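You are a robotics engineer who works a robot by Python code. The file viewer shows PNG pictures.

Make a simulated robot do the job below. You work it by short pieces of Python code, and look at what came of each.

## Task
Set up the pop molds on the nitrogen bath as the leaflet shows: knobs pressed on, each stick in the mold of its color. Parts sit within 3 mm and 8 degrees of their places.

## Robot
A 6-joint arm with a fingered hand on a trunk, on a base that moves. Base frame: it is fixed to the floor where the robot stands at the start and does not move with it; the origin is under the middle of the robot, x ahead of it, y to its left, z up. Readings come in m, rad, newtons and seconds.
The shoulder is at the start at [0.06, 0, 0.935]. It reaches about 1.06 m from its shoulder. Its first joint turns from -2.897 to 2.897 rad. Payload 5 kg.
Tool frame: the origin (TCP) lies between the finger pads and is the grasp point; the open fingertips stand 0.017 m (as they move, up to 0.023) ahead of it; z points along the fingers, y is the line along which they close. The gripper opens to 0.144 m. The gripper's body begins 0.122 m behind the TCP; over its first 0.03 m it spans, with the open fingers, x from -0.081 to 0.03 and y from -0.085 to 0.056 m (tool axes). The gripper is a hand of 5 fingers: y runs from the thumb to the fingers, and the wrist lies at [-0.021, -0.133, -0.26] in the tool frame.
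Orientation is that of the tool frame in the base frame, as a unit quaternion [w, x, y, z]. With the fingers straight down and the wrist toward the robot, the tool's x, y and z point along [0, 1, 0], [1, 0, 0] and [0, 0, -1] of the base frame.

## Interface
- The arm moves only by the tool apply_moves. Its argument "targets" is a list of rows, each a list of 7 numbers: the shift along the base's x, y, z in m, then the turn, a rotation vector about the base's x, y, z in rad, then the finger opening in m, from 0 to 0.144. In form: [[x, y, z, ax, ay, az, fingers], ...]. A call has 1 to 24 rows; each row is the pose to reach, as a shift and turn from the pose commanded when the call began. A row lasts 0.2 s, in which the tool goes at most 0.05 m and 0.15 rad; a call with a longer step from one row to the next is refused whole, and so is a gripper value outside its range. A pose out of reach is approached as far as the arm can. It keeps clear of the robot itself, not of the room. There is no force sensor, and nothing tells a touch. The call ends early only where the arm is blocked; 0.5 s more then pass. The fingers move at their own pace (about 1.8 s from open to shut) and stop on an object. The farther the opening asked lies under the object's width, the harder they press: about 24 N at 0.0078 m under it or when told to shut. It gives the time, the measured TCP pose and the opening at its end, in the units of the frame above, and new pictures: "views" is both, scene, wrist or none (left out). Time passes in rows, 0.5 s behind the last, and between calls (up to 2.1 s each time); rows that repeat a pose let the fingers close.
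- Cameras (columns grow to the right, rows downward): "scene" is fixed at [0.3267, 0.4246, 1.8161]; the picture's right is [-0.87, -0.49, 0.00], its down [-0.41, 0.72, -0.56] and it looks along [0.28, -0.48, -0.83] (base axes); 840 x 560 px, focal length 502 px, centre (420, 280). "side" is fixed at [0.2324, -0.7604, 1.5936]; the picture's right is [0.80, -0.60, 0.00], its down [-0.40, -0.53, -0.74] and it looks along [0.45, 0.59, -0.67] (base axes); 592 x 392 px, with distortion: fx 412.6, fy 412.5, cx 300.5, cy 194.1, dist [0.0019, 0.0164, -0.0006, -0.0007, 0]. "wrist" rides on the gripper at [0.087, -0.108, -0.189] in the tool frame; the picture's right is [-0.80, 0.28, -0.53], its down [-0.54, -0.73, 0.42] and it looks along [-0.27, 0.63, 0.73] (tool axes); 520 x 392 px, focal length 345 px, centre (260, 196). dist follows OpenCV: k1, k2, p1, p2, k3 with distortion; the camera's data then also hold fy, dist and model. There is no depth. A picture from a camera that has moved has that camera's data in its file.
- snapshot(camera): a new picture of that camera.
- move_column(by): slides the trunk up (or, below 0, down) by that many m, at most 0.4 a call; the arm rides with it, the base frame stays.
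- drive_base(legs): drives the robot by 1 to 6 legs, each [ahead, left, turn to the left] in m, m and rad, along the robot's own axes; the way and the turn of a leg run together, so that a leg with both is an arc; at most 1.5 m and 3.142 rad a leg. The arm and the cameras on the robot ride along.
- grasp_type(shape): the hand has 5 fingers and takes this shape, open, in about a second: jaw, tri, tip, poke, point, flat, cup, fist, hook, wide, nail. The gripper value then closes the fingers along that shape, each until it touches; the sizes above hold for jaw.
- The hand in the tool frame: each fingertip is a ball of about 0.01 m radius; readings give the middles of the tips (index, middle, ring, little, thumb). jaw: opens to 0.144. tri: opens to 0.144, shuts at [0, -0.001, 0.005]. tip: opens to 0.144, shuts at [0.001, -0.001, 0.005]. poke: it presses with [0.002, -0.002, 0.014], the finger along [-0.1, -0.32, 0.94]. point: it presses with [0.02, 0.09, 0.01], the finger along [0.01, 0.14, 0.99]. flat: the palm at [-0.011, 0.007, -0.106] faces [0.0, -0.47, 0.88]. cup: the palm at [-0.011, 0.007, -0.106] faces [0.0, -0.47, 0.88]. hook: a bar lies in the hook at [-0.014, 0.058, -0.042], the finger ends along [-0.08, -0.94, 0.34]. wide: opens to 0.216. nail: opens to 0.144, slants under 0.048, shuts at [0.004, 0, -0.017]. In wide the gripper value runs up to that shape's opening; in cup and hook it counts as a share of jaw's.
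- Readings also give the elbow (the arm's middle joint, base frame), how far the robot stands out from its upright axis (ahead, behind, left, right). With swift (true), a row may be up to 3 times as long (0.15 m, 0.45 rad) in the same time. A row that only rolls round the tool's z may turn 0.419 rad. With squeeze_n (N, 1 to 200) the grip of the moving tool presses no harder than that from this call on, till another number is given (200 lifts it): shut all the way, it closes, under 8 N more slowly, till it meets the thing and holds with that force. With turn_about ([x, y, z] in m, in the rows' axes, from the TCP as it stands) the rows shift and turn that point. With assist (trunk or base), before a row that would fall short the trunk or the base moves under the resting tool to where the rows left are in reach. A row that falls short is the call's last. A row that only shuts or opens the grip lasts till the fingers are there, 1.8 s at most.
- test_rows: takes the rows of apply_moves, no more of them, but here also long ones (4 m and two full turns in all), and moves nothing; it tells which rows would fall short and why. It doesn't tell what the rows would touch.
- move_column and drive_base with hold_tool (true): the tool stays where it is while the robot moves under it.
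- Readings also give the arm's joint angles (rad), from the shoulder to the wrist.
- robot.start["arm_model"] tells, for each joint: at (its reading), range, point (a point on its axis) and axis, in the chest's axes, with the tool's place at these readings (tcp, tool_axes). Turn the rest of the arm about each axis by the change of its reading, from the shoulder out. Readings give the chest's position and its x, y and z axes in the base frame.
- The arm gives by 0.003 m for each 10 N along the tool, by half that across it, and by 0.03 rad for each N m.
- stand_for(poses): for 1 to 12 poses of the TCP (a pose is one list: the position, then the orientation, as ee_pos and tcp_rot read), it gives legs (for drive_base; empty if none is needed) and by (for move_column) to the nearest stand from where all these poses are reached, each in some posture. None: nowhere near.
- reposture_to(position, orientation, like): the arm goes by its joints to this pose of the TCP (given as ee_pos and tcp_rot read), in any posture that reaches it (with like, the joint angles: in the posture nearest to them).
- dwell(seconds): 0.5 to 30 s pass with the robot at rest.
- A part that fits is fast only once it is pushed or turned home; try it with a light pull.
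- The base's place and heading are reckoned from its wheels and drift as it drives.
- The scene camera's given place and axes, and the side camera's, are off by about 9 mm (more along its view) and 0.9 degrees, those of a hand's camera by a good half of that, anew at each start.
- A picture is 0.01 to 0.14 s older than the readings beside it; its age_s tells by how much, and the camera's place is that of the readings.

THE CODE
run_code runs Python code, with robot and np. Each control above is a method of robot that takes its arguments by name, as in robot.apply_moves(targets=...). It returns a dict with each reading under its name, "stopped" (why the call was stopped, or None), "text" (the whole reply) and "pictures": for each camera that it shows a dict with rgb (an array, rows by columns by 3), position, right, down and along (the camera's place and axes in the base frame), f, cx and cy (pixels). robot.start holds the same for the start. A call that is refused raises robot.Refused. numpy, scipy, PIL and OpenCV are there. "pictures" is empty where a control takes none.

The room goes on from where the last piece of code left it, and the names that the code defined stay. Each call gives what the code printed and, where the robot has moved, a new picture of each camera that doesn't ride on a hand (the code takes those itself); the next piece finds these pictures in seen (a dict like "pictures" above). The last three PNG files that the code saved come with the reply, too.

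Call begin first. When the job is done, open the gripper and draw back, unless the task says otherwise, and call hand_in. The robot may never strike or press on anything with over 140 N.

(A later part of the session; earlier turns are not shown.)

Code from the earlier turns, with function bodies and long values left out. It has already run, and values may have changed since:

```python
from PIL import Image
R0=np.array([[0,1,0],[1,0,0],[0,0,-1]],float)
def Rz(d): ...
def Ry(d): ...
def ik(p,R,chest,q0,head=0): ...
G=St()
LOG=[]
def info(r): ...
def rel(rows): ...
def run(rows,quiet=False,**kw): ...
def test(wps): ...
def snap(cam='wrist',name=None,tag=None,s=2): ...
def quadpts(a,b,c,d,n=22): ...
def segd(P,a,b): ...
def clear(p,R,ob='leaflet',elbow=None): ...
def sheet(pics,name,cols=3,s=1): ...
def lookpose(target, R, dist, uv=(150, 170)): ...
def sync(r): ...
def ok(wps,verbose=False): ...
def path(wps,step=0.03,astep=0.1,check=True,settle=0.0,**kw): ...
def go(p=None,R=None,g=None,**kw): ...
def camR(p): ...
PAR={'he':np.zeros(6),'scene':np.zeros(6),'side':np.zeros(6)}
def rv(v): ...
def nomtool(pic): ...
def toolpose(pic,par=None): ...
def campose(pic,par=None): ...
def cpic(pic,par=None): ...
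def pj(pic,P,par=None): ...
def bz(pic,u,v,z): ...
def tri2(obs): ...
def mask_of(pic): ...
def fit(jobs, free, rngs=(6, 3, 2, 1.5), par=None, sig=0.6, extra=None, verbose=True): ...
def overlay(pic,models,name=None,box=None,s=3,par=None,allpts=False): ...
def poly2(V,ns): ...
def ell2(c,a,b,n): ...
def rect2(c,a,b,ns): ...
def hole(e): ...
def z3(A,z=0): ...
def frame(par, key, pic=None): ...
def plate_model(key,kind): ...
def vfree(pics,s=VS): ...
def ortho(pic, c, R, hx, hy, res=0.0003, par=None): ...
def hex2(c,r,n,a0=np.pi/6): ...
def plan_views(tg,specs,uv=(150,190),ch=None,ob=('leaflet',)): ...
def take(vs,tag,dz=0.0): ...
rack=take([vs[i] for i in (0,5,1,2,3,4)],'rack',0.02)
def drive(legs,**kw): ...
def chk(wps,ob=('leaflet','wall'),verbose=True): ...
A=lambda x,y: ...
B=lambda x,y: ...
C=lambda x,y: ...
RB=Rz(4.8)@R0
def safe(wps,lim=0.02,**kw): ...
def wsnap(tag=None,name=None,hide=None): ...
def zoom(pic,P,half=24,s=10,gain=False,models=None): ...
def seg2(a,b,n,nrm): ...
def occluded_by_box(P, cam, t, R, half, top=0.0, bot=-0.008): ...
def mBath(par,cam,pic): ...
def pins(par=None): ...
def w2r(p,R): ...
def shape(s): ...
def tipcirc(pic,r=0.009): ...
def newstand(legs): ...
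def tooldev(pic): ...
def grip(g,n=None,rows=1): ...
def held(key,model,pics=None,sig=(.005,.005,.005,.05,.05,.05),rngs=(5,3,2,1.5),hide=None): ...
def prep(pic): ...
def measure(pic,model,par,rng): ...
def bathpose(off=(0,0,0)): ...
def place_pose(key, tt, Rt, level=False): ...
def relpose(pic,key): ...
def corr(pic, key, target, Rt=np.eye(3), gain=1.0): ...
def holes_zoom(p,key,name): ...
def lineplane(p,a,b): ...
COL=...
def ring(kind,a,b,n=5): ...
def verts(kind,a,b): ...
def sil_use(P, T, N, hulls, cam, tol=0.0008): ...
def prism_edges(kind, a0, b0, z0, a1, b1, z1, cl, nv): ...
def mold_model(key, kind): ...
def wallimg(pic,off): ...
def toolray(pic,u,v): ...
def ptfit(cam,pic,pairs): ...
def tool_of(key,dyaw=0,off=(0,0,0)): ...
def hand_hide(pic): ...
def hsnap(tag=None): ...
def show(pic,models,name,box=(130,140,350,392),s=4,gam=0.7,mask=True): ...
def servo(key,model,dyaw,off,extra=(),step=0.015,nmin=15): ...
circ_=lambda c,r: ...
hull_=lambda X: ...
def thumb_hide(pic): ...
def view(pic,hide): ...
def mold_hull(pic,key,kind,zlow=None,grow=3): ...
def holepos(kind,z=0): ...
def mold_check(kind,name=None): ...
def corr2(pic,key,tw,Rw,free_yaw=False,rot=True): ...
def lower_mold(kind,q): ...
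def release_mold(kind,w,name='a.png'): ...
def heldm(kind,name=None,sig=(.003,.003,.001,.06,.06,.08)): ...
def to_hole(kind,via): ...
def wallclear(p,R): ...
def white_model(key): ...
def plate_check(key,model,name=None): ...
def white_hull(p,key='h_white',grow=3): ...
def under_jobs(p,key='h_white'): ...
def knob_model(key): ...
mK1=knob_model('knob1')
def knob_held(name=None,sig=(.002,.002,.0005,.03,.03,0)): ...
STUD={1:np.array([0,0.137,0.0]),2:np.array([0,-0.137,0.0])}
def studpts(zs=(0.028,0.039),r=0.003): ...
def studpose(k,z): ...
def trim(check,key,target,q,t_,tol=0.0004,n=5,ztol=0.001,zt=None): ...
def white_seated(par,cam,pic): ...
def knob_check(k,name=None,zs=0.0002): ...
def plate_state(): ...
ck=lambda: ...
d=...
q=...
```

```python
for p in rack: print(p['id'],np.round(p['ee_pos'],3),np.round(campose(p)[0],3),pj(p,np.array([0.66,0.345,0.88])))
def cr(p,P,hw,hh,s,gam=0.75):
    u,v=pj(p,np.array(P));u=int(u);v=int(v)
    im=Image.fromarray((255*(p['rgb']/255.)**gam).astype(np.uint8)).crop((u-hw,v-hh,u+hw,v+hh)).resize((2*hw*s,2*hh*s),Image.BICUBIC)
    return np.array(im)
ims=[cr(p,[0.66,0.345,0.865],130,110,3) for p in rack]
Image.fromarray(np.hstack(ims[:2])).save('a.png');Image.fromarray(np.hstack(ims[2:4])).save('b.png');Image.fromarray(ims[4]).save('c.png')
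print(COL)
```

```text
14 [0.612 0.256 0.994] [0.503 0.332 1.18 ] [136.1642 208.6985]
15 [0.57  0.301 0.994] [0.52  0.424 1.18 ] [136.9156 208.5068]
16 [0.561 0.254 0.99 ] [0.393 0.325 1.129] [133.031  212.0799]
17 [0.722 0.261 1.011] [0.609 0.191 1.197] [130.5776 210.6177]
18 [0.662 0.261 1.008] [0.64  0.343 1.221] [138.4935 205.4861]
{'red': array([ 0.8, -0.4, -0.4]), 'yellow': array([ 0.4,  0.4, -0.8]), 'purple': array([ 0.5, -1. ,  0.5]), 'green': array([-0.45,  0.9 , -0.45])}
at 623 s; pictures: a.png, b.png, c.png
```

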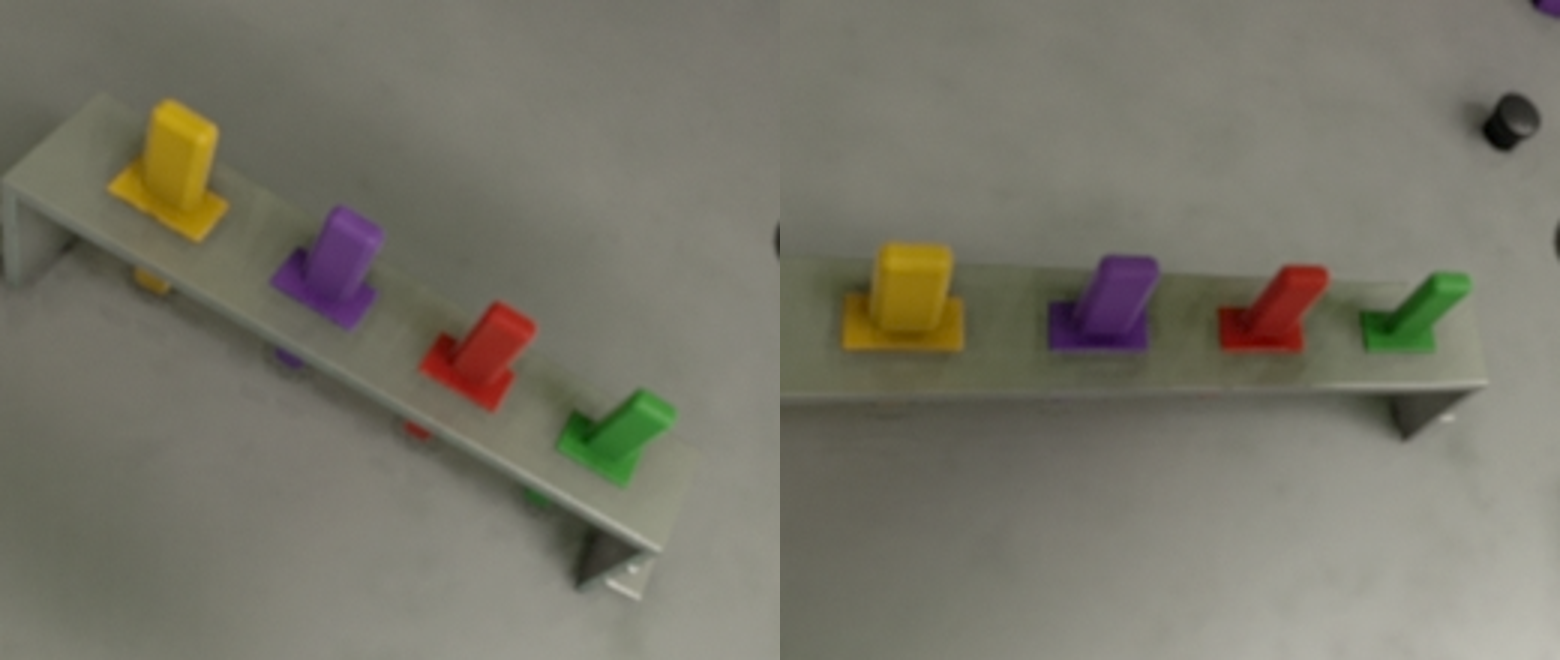

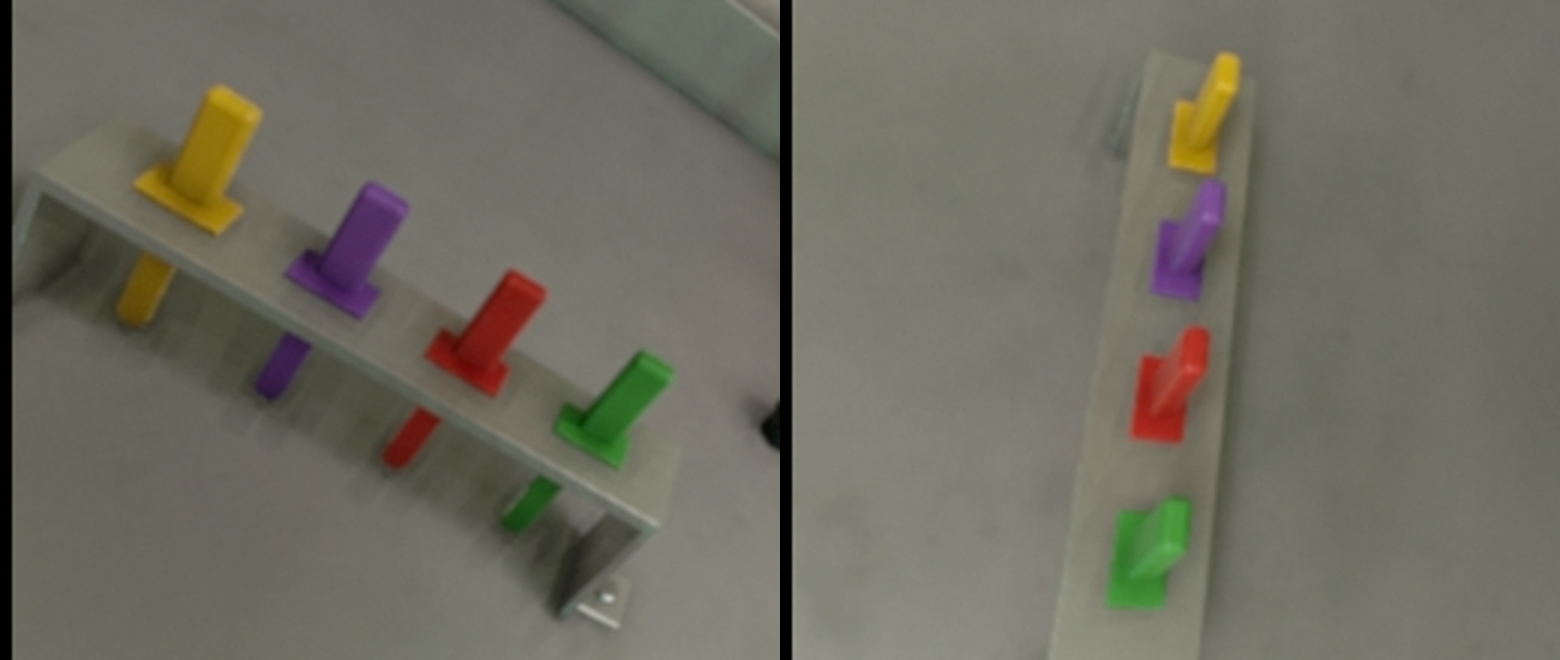

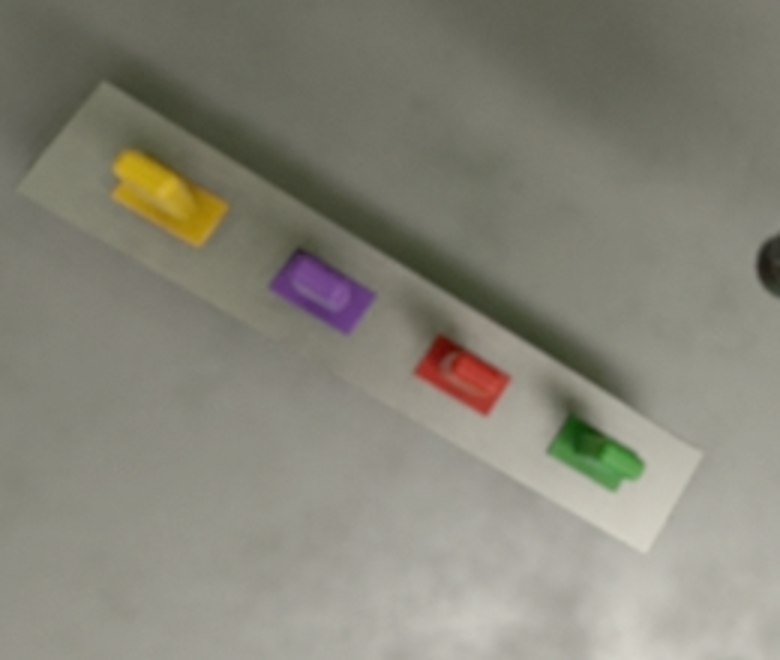

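```python
def org(p,P=(0.66,0.345,0.865)):
    u,v=pj(p,np.array(P));return np.array([int(u)-130,int(v)-110])
def tr(obs): 
    return tri2([(LOG[i],*(org(LOG[i])+np.array(uv)/3.)) for i,uv in obs])
Y=tr([(14,(168,196)),(18,(170,201)),(17,(415,136))]);Gn=tr([(14,(601,449)),(18,(593,453)),(17,(360.5,559.5))])
print(Y,Gn)
print('ytop',tr([(14,(186,118)),(15,(916-780,254)),(17,(1228-780,68))]))
print('ytip',tr([(14,(150,287)),(16,(131,324))]))
print('corners',tr([(14,(198,241)),(18,(200,246)),(17,(1170-780,166))]),tr([(14,(228,205)),(18,(229,207)),(17,(1214-780,172))]),tr([(14,(108,187)),(17,(396,100)),(16,(133,185))]))
```

```text
(array([0.6531, 0.4185, 0.872 ]), [0.0001, 0.0006, 0.0005]) (array([0.6643, 0.2683, 0.8721]), [0.0001, 0.0009, 0.0008])
ytop (array([0.6524, 0.4178, 0.9162]), [0.0002, 0.0003, 0.0004])
ytip (array([0.6535, 0.4181, 0.8071]), [0.0005, 0.0005])
corners (array([0.6474, 0.4041, 0.8703]), [0.0001, 0.0005, 0.0005]) (array([0.6615, 0.4051, 0.8728]), [0.0004, 0.0006, 0.0005]) (array([0.6439, 0.4307, 0.8729]), [0.0007, 0.0005, 0.0003])
at 623 s; pictures: none, as the robot has not moved
```

```python
def box8(a,b,z0,z1): return np.array([(sx*a,sy*b,z) for z in (z0,z1) for sx,sy in((1,1),(-1,1),(-1,-1),(1,-1))])
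def vedges(a,b,z0,z1,n,s0=0.0,s1=1.0):
    s=s0+(s1-s0)*(np.arange(n)+1)/(n+1);P=[];N=[]
    for sx,sy in((1,1),(-1,1),(-1,-1),(1,-1)):
        P.append(np.c_[np.full(n,sx*a),np.full(n,sy*b),z0+s*(z1-z0)]);N.append(np.tile(np.array([sx,sy,0])/2**.5,(n,1)))
    P=np.vstack(P);return P,np.tile([0,0,1.],(len(P),1)),np.vstack(N)
def ring(a,b,z,sg,ns):
    P,T,N=rect2((0,0),a,b,ns);return z3(P,z),z3(T),z3(N,0.7*sg)
def stick_hulls(par=None):
    fx,fy,ft,hx,hy,H,bx,by,L=(par or PAR)['stick_d']
    return [box8(fx,fy,0,ft),box8(hx,hy,ft,H),box8(bx,by,-L,0)]
def mstick(key,color,parts='fhb',occ=None):
    # frame: middle of the flange's underside; occ(par,P,cam)->visible
    def m(par,cam,pic):
        t,R=frame(par,key,pic);fx,fy,ft,hx,hy,H,bx,by,L=par['stick_d'];cl=(cam-t)@R;es=[]
        if 'f' in parts: es+=[ring(fx,fy,ft,1,[4,7]),ring(fx,fy,0,-1,[4,7])]
        if 'h' in parts: es+=[ring(hx,hy,H,1,[1,3]),vedges(hx,hy,ft,H,10,0.05,0.95)]
        if 'b' in parts: es+=[ring(bx,by,-L,-1,[0,2]),vedges(bx,by,-L,0,18,0.03,1)]
        P,T,N=[np.vstack([x[i] for x in es]) for i in range(3)]
        use=sil_use(P,T,N,stick_hulls(par),cl)
        Pw=P@R.T+t
        if occ is not None: use&=occ(par,Pw,cam)
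        return Pw,T@R.T,N@R.T,use,COL[color],4
    return m
RACKC=np.array([0.6587,0.3434,0.870]);RACKR=Rz(4.27)
def rack_occ(par,P,cam):
    Pl=(P-RACKC)@RACKR;cl=(cam-RACKC)@RACKR;vis=np.ones(len(P),bool)
    for z in (0.0,-0.005):
        s=(z-Pl[:,2])/(cl[2]-Pl[:,2]);X=Pl+s[:,None]*(cl-Pl)
        vis&=~((Pl[:,2]<-0.002)&(s>-0.02)&(np.abs(X[:,0])<0.0215)&(np.abs(X[:,1])<0.112))
    return vis
PAR['stick_d']=np.array([0.007,0.013,0.002,0.003,0.0075,0.046,0.0015,0.005,0.063])
SC=['green','red','purple','yellow']
for i,c in enumerate(SC): PAR['s_'+c]=np.array([*(RACKC+RACKR@np.array([0,(i-1.5)*0.0502,0])),0,0,np.radians(4.27)])
MS={c:mstick('s_'+c,c,occ=rack_occ) for c in SC}
jobs=[(p,MS[c]) for p in rack for c in SC]
free={'s_'+c:[.002,.002,.002,.02,.02,.05] for c in SC};free['stick_d']=[.002,.002,.001,.002,.002,.003,.001,.002,.003]
SD=fit(jobs,{**free,**vfree(rack,[0.0007]*3+[0.0012]*3)},rngs=(3,2,1.5,1.5))
print(np.round(PAR['stick_d']*1000,2),np.round(SD['stick_d']*1000,2))
for c in SC: print(c,np.round(PAR['s_'+c][:3],4),np.round(np.degrees(PAR['s_'+c][3:]),2),np.round(np.degrees(SD['s_'+c][3:]),2))
def ov(p,P,hw,hh,s,models,gam=0.75):
    u,v=pj(p,np.array(P));u=int(u);v=int(v)
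    return show(p,models,None,(u-hw,v-hh,u+hw,v+hh),s,gam,False)
Image.fromarray(ov(LOG[16],[0.66,0.345,0.865],110,90,6,list(MS.values()))).save('a.png')
Image.fromarray(ov(LOG[17],[0.66,0.345,0.875],50,100,6,list(MS.values()))).save('b.png')
```

```text
n,med|r|: [(14, 26, 0.13), (14, 38, 0.2), (14, 44, 0.13), (14, 38, 0.1), (15, 24, 0.25), (15, 21, 0.41), (15, 23, 0.72), (15, 30, 0.16), (16, 53, 0.21), (16, 76, 0.19), (16, 77, 0.18), (16, 75, 0.12), (17, 25, 0.21), (17, 28, 0.14), (17, 32, 0.23), (17, 33, 0.16), (18, 30, 0.23), (18, 40, 0.3), (18, 36, 0.22), (18, 36, 0.14)]
[ 7.2  13.76  1.86  2.86  6.94 42.89  0.07  5.52 62.73] [0.07 0.07 0.34 0.09 0.07 0.29 0.22 0.05 0.69]
green [0.6638 0.2679 0.8714] [0.68 0.63 3.85] [0.17 0.26 0.78]
red [0.6601 0.3179 0.8713] [0.49 0.96 4.67] [0.13 0.28 0.68]
purple [0.6566 0.3678 0.871 ] [0.48 0.99 4.31] [0.12 0.28 0.67]
yellow [0.6533 0.418  0.8706] [0.2  0.4  4.68] [0.15 0.24 0.58]
at 623 s; pictures: a.png, b.png
```

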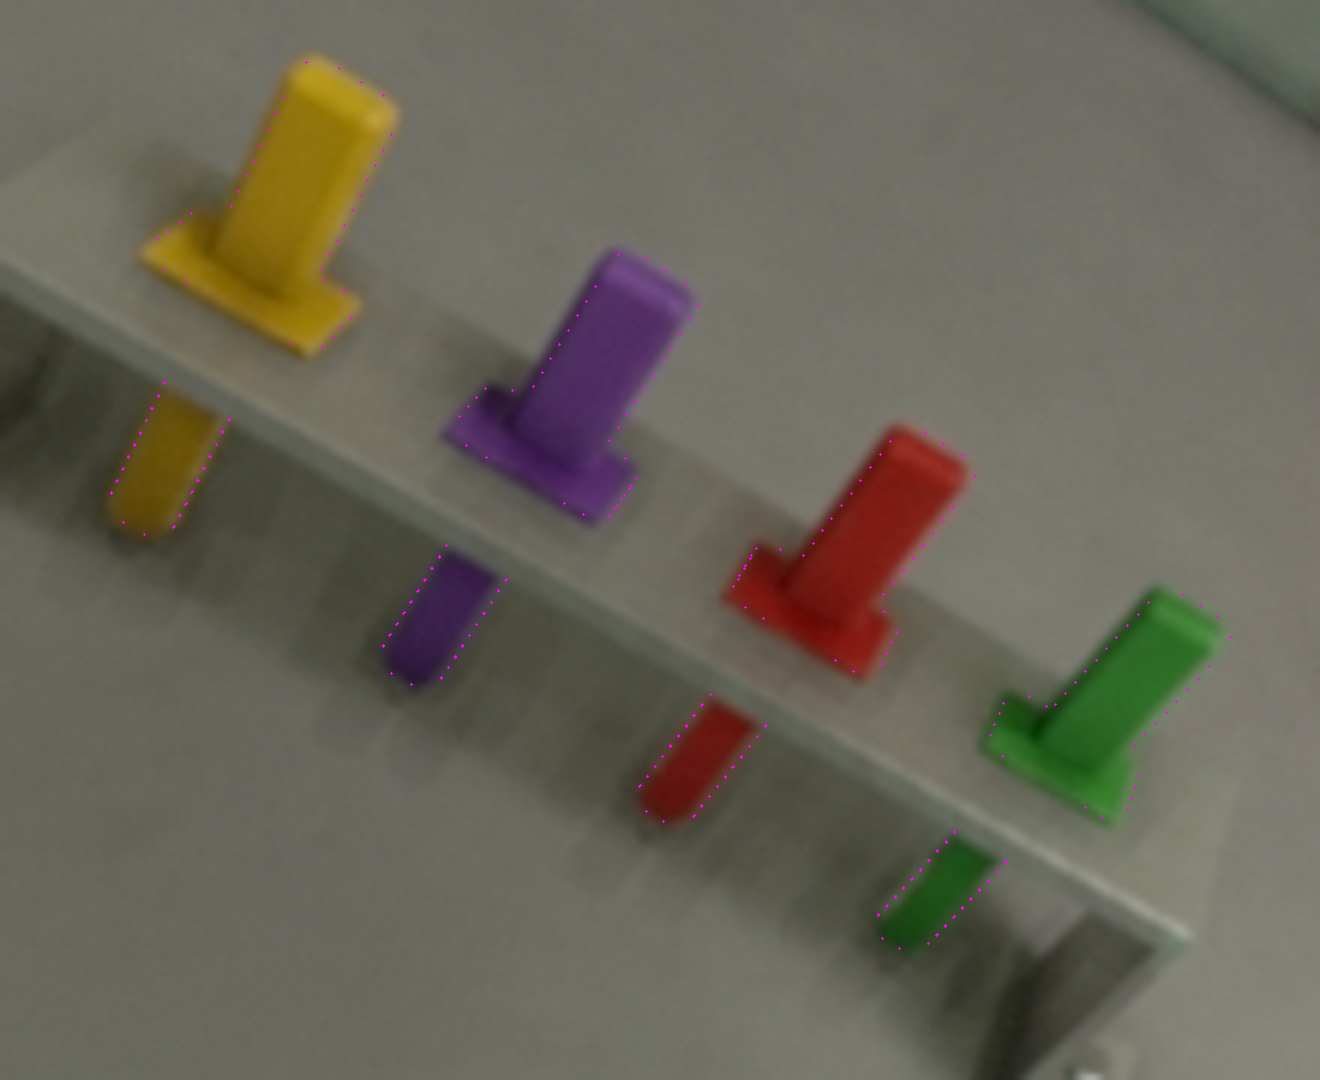

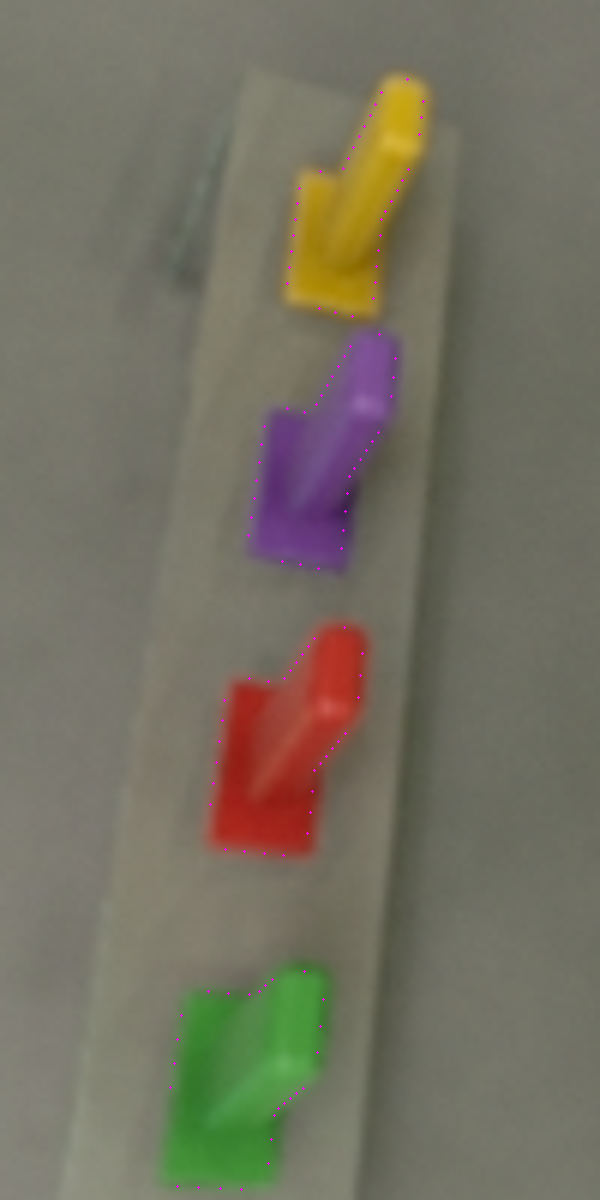

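```python
safe([((0.968,-0.20,1.04),RB),((0.966,-0.14,1.04),RB),((0.93,-0.04,1.04),RB),((0.80,0.12,1.02),RB),((0.68,0.30,1.0),RB)],step=0.035,settle=0.4)
for g in (0.02,0.006,0.003): grip(g,8,2)
qt=wsnap('tri shut')
shape('tip')
for g in (0.03,0.02,0.006,0.003): grip(g,8,2)
qp=wsnap('tip shut')
Image.fromarray(np.hstack([show(q,[],None,(150,130,370,370),3,0.7,False) for q in (qt,qp)])).save('a.png')
```

```text
min clearances [0.04  0.12  0.082 0.061 0.224 0.164]
t 628.8 pos [0.6807 0.2984 0.9995] dp(mm) [ 0.7 -1.6 -0.5] dR(deg) [-0.07 -0.25 -0.02] w 0.0418 q [-0.915, 0.192, 0.0, 1.761, -0.911, 0.974, 0.939]  
w 0.0215 tips [[0.0117, 0.0203, 0.0049], [-0.012, 0.0191, 0.0047], [-0.0345, -0.0106, -0.0776], [-0.0518, -0.0126, -0.0885], [0.0002, -0.0205, 0.0042]] [ 0.0005 -0.0015 -0.0005]
w 0.006 tips [[0.0126, 0.0115, 0.0062], [-0.012, 0.0119, 0.0046], [-0.0349, -0.0092, -0.0795], [-0.0511, -0.0117, -0.0885], [0.0001, -0.0135, 0.0047]] [ 0.0005 -0.0015 -0.0005]
w 0.0021 tips [[0.0126, 0.0118, 0.0059], [-0.012, 0.0121, 0.0062], [-0.0341, -0.0099, -0.0783], [-0.0516, -0.0114, -0.088], [0.0001, -0.0135, 0.0047]] [ 0.0005 -0.0015 -0.0005]
0.1349 [[0.0014, 0.0784, 0.0052], [-0.0132, -0.0056, -0.0667], [-0.0341, -0.0099, -0.0783], [-0.052, -0.0108, -0.0871], [-0.0002, -0.0779, 0.0039]]
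w 0.028 tips [[0.0012, 0.0242, 0.0063], [-0.0122, -0.0051, -0.0657], [-0.0344, -0.0101, -0.0782], [-0.0504, -0.0113, -0.0873], [0.0001, -0.0268, 0.0045]] [ 0.0005 -0.0015 -0.0005]
w 0.0199 tips [[0.0006, 0.0201, 0.006], [-0.0121, -0.0048, -0.067], [-0.0344, -0.0101, -0.0782], [-0.0515, -0.0114, -0.0886], [-0.0005, -0.0213, 0.004]] [ 0.0005 -0.0015 -0.0005]
w 0.0084 tips [[0.002, 0.0067, 0.0039], [-0.0121, -0.0065, -0.0751], [-0.0342, -0.0105, -0.0869], [-0.0513, -0.0103, -0.0949], [0.0009, -0.0102, 0.0018]] [ 0.0005 -0.0015 -0.0005]
w 0.0022 tips [[0.0022, 0.0117, 0.0064], [-0.0135, -0.0052, -0.0671], [-0.0355, -0.0098, -0.0784], [-0.0507, -0.0127, -0.0876], [-0.0002, -0.0126, 0.0038]] [ 0.0005 -0.0015 -0.0005]
at 641 s; pictures: scene, side, a.png
```

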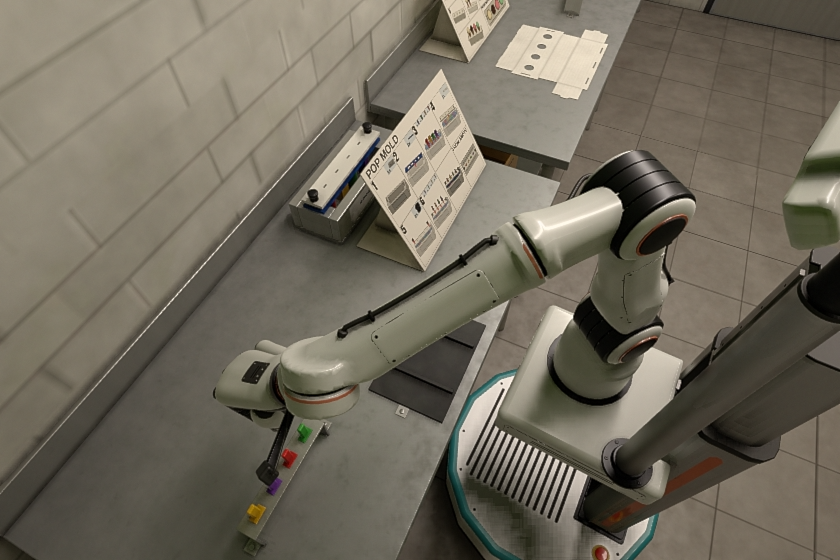

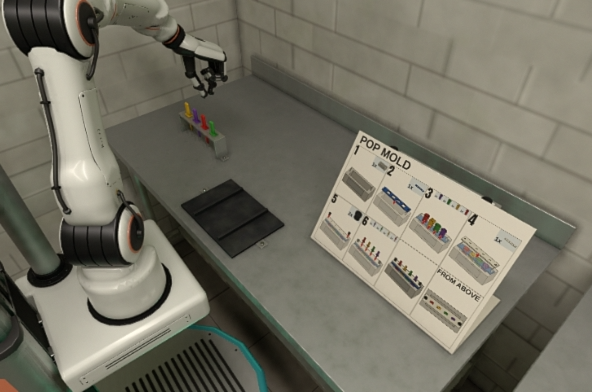

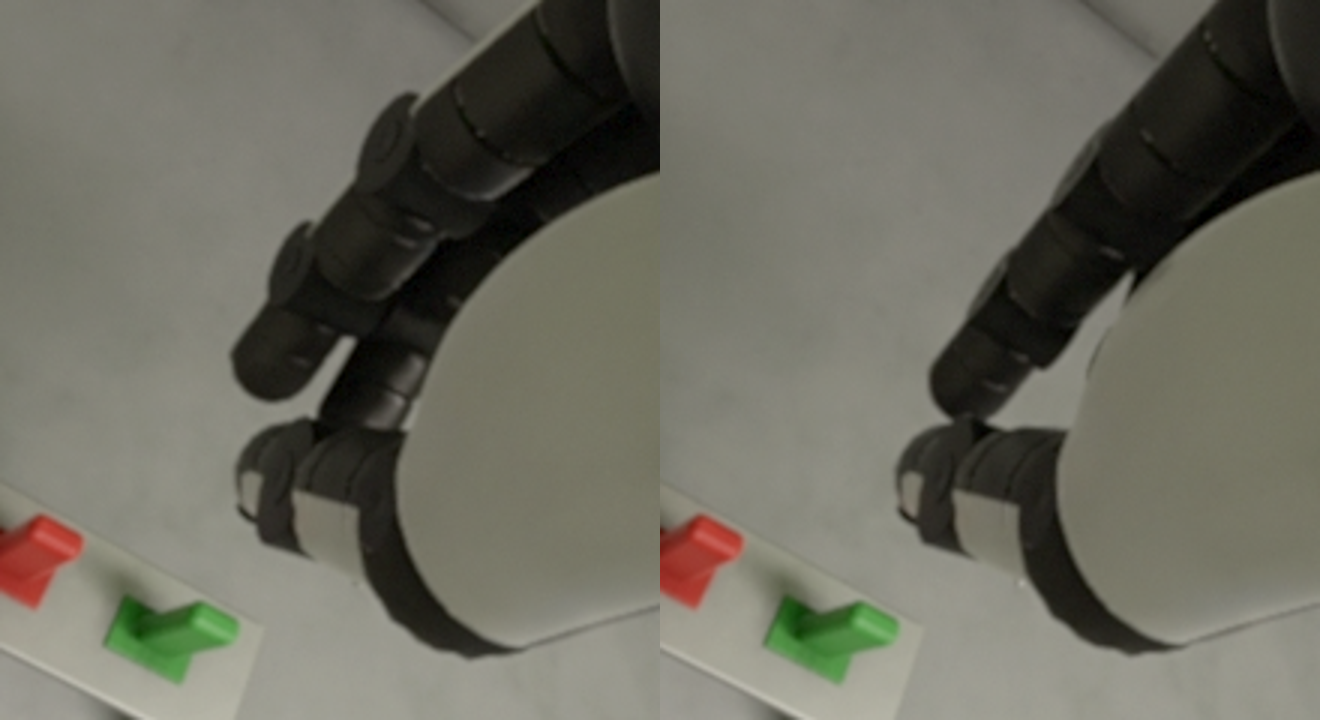

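```python
grip(0.03,8,2)
RT=Rz(4.8)@Ry(-4.5)@R0
ch=np.array(G.last['chest position'])
for y in (0.087,0.029,-0.029,-0.087):
    for z in (0.063,0.13):
        p=bathpose([0,y,z])[0];q,e,pts=ik(p,RT,ch,[0.2,0.5,0,1.2,0,0.8,-0.6]);print(y,z,np.round(q,2),round(e,4),clear(p,RT,'leaflet',pts[3]),clear(p,RB,'leaflet'))
tg=PAR['s_purple'][:3]*0.5+PAR['s_red'][:3]*0.5+[0,0,0.005]
vs=plan_views(tg,[(5,0,0,0.30),(5,-25,0,0.30),(45,0,0,0.30),(-20,-10,0,0.30),(5,15,0,0.31)],uv=(140,200))
```

```text
w 0.0298 tips [[0.0015, 0.0235, 0.0064], [-0.0133, -0.0052, -0.0667], [-0.0349, -0.0096, -0.0783], [-0.0511, -0.0124, -0.0867], [0.0006, -0.0255, 0.0037]] [ 0.0005 -0.0015 -0.0005]
0.087 0.063 [ 0.24  0.5   0.    1.48  0.3   0.6  -0.8 ] 0.0 [0.043 0.05  0.029 0.081] [0.052 0.064 0.043]
0.087 0.13 [ 0.24  0.45  0.    1.38  0.17  0.75 -0.74] 0.0 [0.048 0.114 0.079 0.148] [0.052 0.125 0.091]
0.029 0.063 [ 0.33  0.56  0.    1.38  0.34  0.68 -0.93] 0.0 [0.044 0.045 0.03  0.081] [0.053 0.059 0.044]
0.029 0.13 [ 0.33  0.51  0.    1.28  0.21  0.83 -0.87] 0.0 [0.049 0.11  0.08  0.147] [0.053 0.122 0.091]
-0.029 0.063 [ 0.42  0.63  0.    1.26  0.35  0.77 -1.03] 0.0 [0.044 0.045 0.03  0.081] [0.053 0.059 0.044]
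-0.029 0.13 [ 0.42  0.6   0.    1.15  0.22  0.92 -0.97] 0.0 [0.05  0.111 0.08  0.147] [0.053 0.123 0.092]
-0.087 0.063 [ 0.49  0.73  0.    1.1   0.33  0.87 -1.11] 0.0 [0.045 0.046 0.031 0.081] [0.054 0.06  0.045]
-0.087 0.13 [ 0.49  0.71  0.    0.97  0.21  1.03 -1.05] 0.0 [0.05  0.111 0.081 0.147] [0.054 0.123 0.092]
(5, 0, 0) [0.6273 0.2513 0.9487] [-0.95  0.06  0.    2.06 -0.98  0.84  1.15] 0.0 [array([0.382, 0.518, 0.432, 0.485])] low 0.934 xmax 0.733
(5, -25, 0) [0.6004 0.249  0.9255] [-1.22  0.07  0.    2.35 -1.83  1.08  2.01] 0.0 [array([0.383, 0.543, 0.454, 0.52 ])] low 0.872 xmax 0.696
(45, 0, 0) [0.6934 0.2528 0.9487] [-0.64  0.14  0.    1.97  0.1   0.47 -0.43] 0.0 [array([0.338, 0.43 , 0.363, 0.366])] low 0.934 xmax 0.814
(-20, -10, 0) [0.5802 0.2771 0.9409] [-1.23  0.23  0.    1.95 -1.31  1.39  1.64] 0.0 [array([0.381, 0.606, 0.517, 0.564])] low 0.91 xmax 0.678
(5, 15, 0) [0.6449 0.2528 0.966 ] [-0.81  0.18  0.    1.8  -0.6   1.05  0.62] 0.0 [array([0.382, 0.499, 0.416, 0.455])] low 0.926 xmax 0.75
at 642 s; pictures: scene, side
```

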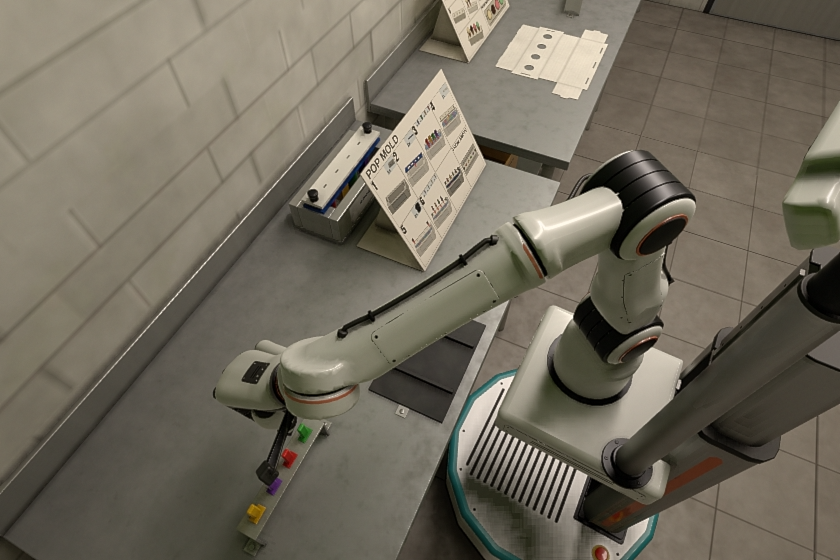

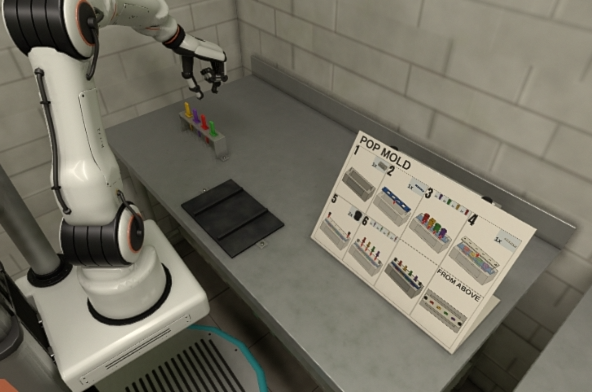

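```python
vs=plan_views(tg,[(5,15,0,0.315),(45,0,0,0.325),(5,0,0,0.325),(0,-14,0,0.345)],uv=(140,200))
rack2=[]
for p,R in vs:
    p=p.copy();p[2]=max(p[2],0.968)
    go(p,R,settle=0.8,quiet=True);rack2.append(hsnap('rack2'))
jobs=[(p,MS[c]) for p in rack2 for c in SC]
free={'s_'+c:[.003,.003,.002,.015,.015,.03] for c in SC};free['stick_d']=[.0005,.0005,.0005,.0005,.0005,.001,0,.0005,.001]
PAR['stick_d'][6]=0.0012
for c in SC: PAR['s_'+c][3:5]=0
SD=fit(jobs,{**free,**vfree(rack2,[0.0007]*3+[0.0012]*3)},rngs=(5,3,2,1.5))
print(np.round(PAR['stick_d']*1000,2),np.round(SD['stick_d']*1000,2))
for c in SC: print(c,np.round(PAR['s_'+c][:3],4),np.round(np.degrees(PAR['s_'+c][3:]),2),np.round(np.degrees(SD['s_'+c][3:]),2))
Image.fromarray(ov(rack2[3],[0.66,0.345,0.865],115,95,6,list(MS.values()))).save('a.png')
Image.fromarray(ov(rack2[0],[0.66,0.345,0.875],115,95,6,list(MS.values()))).save('b.png')
```

```text
(5, 15, 0) [0.6436 0.2527 0.9708] [-0.81  0.17  0.    1.8  -0.61  1.06  0.61] 0.0 [array([0.382, 0.5  , 0.417, 0.458])] low 0.93 xmax 0.749
(45, 0, 0) [0.6848 0.244  0.9705] [-0.64  0.08  0.    1.98  0.07  0.52 -0.43] 0.0 [array([0.333, 0.431, 0.364, 0.372])] low 0.956 xmax 0.805
(5, 0, 0) [0.6151 0.2501 0.9705] [-0.97  0.01  0.    2.05 -0.97  0.9   1.11] 0.0 [array([0.382, 0.529, 0.442, 0.497])] low 0.956 xmax 0.721
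(0, -14, 0) [0.5722 0.2542 0.9699] [-1.22 -0.02  0.    2.2  -1.41  1.12  1.6 ] 0.0 [array([0.386, 0.577, 0.487, 0.549])] low 0.932 xmax 0.673
n,med|r|: [(214, 28, 0.22), (214, 34, 0.2), (214, 36, 0.31), (214, 42, 0.14), (215, 38, 0.2), (215, 41, 0.23), (215, 37, 0.13), (215, 39, 0.09), (216, 31, 0.12), (216, 41, 0.22), (216, 39, 0.24), (216, 42, 0.17), (217, 39, 0.17), (217, 54, 0.22), (217, 82, 0.28), (217, 58, 0.27)]
[ 7.84 13.9   0.64  3.07  6.86 42.14  1.2   5.45 63.07] [0.08 0.06 0.22 0.1  0.06 0.29 0.   0.08 0.58]
green [0.665  0.268  0.8717] [0.45 0.21 5.03] [0.18 0.33 0.74]
red [0.6612 0.3179 0.872 ] [0.64 0.18 4.36] [0.14 0.29 0.65]
purple [0.6576 0.368  0.8718] [ 0.56 -0.02  4.73] [0.13 0.27 0.64]
yellow [0.6543 0.4181 0.8711] [ 0.16 -0.09  4.51] [0.19 0.25 0.65]
at 649 s; pictures: scene, side, a.png, b.png
```

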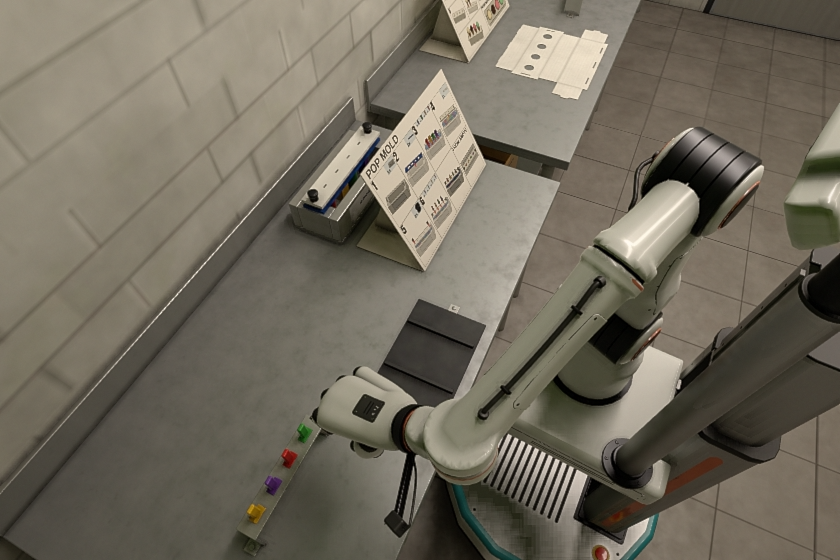

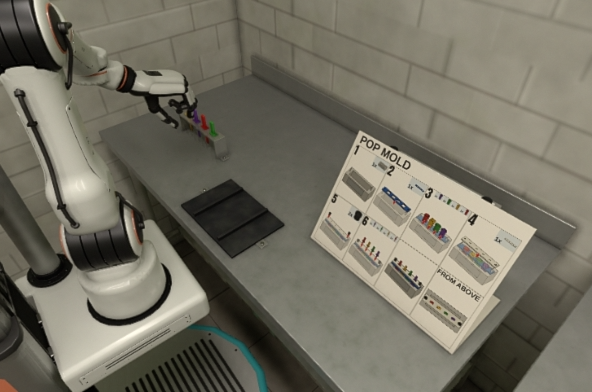

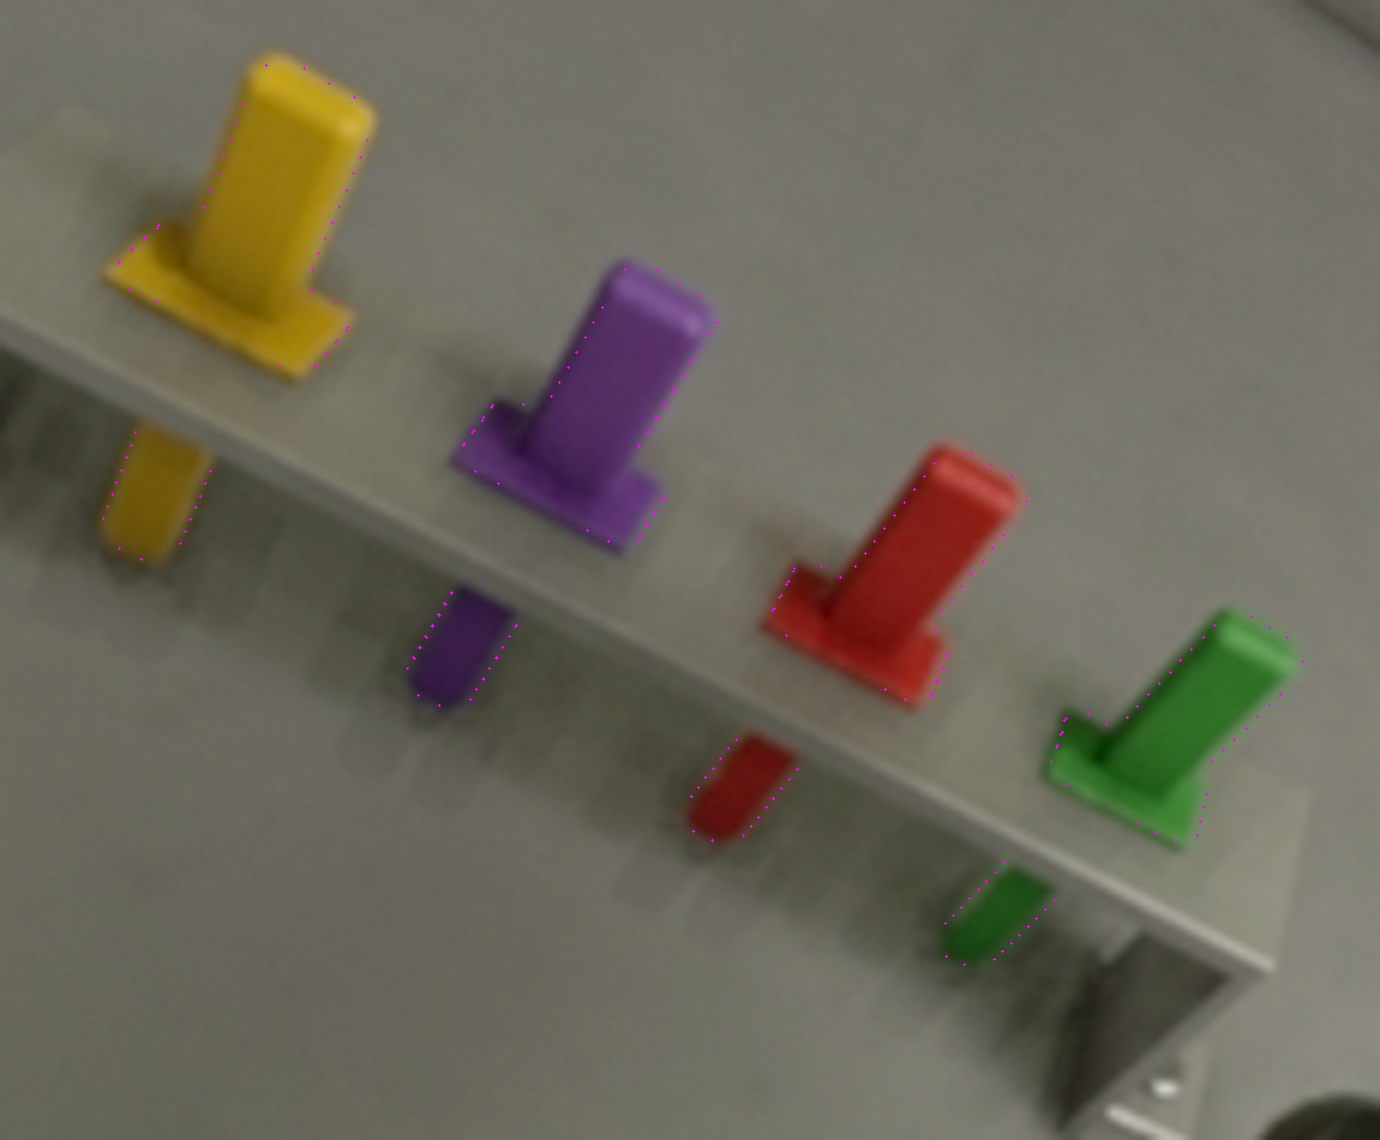

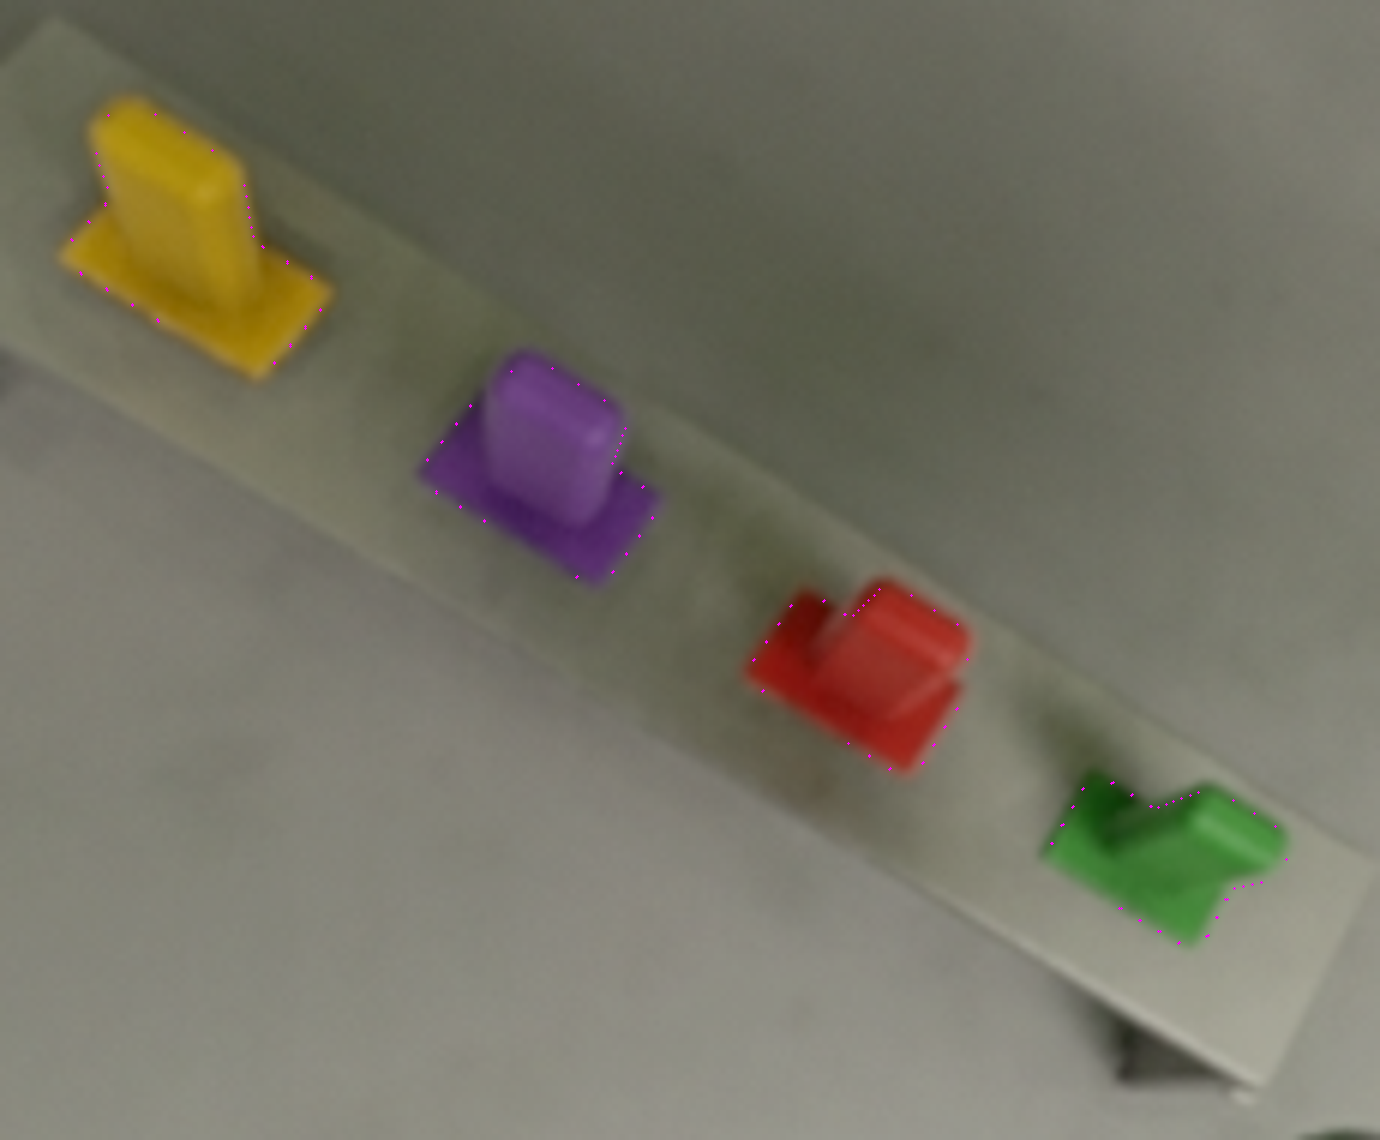

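```python
_sph=np.array([[np.cos(a)*np.cos(e),np.sin(a)*np.cos(e),np.sin(e)] for e in (0,0.5,1.0,1.57) for a in np.arange(16)*np.pi/8])
def stick_hulls(par=None):
    fx,fy,ft,hx,hy,H,bx,by,L,r=(par or PAR)['stick_d']
    core=box8(hx-r,hy-r,ft,H-r)
    hh=(core[:,None]+r*_sph[None]).reshape(-1,3)
    return [box8(fx,fy,0,ft),hh,np.vstack([box8(bx,by,-L+0.005,0),box8(bx,by-0.002,-L,-L)])]
def rounded(e,r,cl):
    P,T,N=e;n=np.cross(T,P-cl);n/=np.linalg.norm(n,axis=1)[:,None];n*=np.sign((n*N).sum(1))[:,None]
    return P+r*n,T,n
def mstick(key,color,parts='fhb',occ=None,thr=4):
    def m(par,cam,pic):
        t,R=frame(par,key,pic);fx,fy,ft,hx,hy,H,bx,by,L,r=par['stick_d'];cl=(cam-t)@R;es=[]
        if 'f' in parts: es+=[ring(fx,fy,ft,1,[4,7]),ring(fx,fy,0,-1,[4,7])]
        if 'h' in parts: es+=[rounded(ring(hx-r,hy-r,H-r,1,[1,3]),r,cl),rounded(vedges(hx-r,hy-r,ft,H-r,10,0.05,1),r,cl)]
        if 'b' in parts: es+=[vedges(bx,by,-L+0.005,0,18,0.0,1)]
        if 'b' in parts or 't' in parts: es+=[ring(bx,by-0.003,-L,-1,[0,3])]
        P,T,N=[np.vstack([x[i] for x in es]) for i in range(3)]
        use=sil_use(P,T,N,stick_hulls(par),cl)
        Pw=P@R.T+t
        if occ is not None: use&=occ(par,Pw,cam)
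        return Pw,T@R.T,N@R.T,use,COL[color],thr
    return m
PAR['stick_d']=np.array([0.0075,0.0138,0.002,0.0035,0.0075,0.044,0.0012,0.0052,0.063,0.002])
for c in SC: PAR['s_'+c][2]=0.8708;PAR['s_'+c][3:5]=0
RACKC=np.mean([PAR['s_'+c][:3] for c in SC],0)
MS={c:mstick('s_'+c,c,occ=rack_occ) for c in SC}
for p in rack: PAR['v%d'%p['id']]=PAR.get('v%d'%p['id'],np.zeros(6))+np.array([0.001,0,0,0,0,0])
jobs=[(p,MS[c]) for p in rack+rack2 for c in SC]
free={'s_'+c:[.003,.003,.002,.005,.005,.03] for c in SC};free['stick_d']=[.001,.001,.0005,.001,.001,.002,0.0002,.001,.002,.001]
SD=fit(jobs,{**free,**vfree(rack2,[0.0005]*3+[0.001]*3),**vfree(rack,[0.001]*3+[0.0012]*3)},rngs=(3,2,1.5,1.5))
print(np.round(PAR['stick_d']*1000,2),np.round(SD['stick_d']*1000,2))
for c in SC: print(c,np.round(PAR['s_'+c][:3],4),np.round(np.degrees(PAR['s_'+c][3:]),2),np.round(np.degrees(SD['s_'+c][3:]),2))
Image.fromarray(ov(rack2[3],[0.657,0.39,0.865],60,70,9,list(MS.values()))).save('a.png')
print(PAR['white_d'],PAR['white'],relpose(rack2[0],'white'))
```

```text
n,med|r|: [(14, 23, 0.15), (14, 40, 0.17), (14, 43, 0.19), (14, 35, 0.16), (15, 23, 0.3), (15, 23, 0.37), (15, 19, 0.46), (15, 32, 0.16), (16, 36, 0.13), (16, 69, 0.22), (16, 81, 0.19), (16, 56, 0.22), (17, 34, 0.18), (17, 36, 0.15), (17, 39, 0.24), (17, 39, 0.14), (18, 22, 0.08), (18, 41, 0.24), (18, 37, 0.26), (18, 36, 0.13), (214, 19, 0.33), (214, 30, 0.37), (214, 32, 0.3), (214, 29, 0.16), (215, 37, 0.18), (215, 30, 0.19), (215, 33, 0.19), (215, 33, 0.11), (216, 27, 0.23), (216, 45, 0.24), (216, 44, 0.17), (216, 38, 0.2), (217, 38, 0.21), (217, 52, 0.25), (217, 84, 0.27), (217, 53, 0.27)]
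[ 7.71 13.85  0.88  3.08  6.9  42.51  1.03  5.44 63.39  0.33] [0.06 0.05 0.22 0.13 0.07 0.23 0.16 0.06 0.48 0.37]
green [0.6648 0.2679 0.8719] [ 0.44 -0.    4.59] [0.12 0.16 0.58]
red [0.661  0.3178 0.872 ] [0.56 0.17 4.31] [0.1  0.16 0.51]
purple [0.6574 0.3679 0.8718] [0.52 0.17 4.63] [0.08 0.15 0.48]
yellow [0.6541 0.418  0.8711] [ 0.28 -0.13  4.68] [0.11 0.14 0.45]
[0.058  0.3006 0.005  0.1368 0.0048 0.0074 0.058  0.0023 0.0063] [ 0.9821 -0.3287  0.9226  0.      0.      0.0842] (array([-0.0002,  0.0006,  0.028 ]), array([[ 1.    ,  0.0004,  0.    ],
       [-0.0004,  1.    ,  0.    ],
       [ 0.    ,  0.    ,  1.    ]]))
at 649 s; pictures: a.png
```

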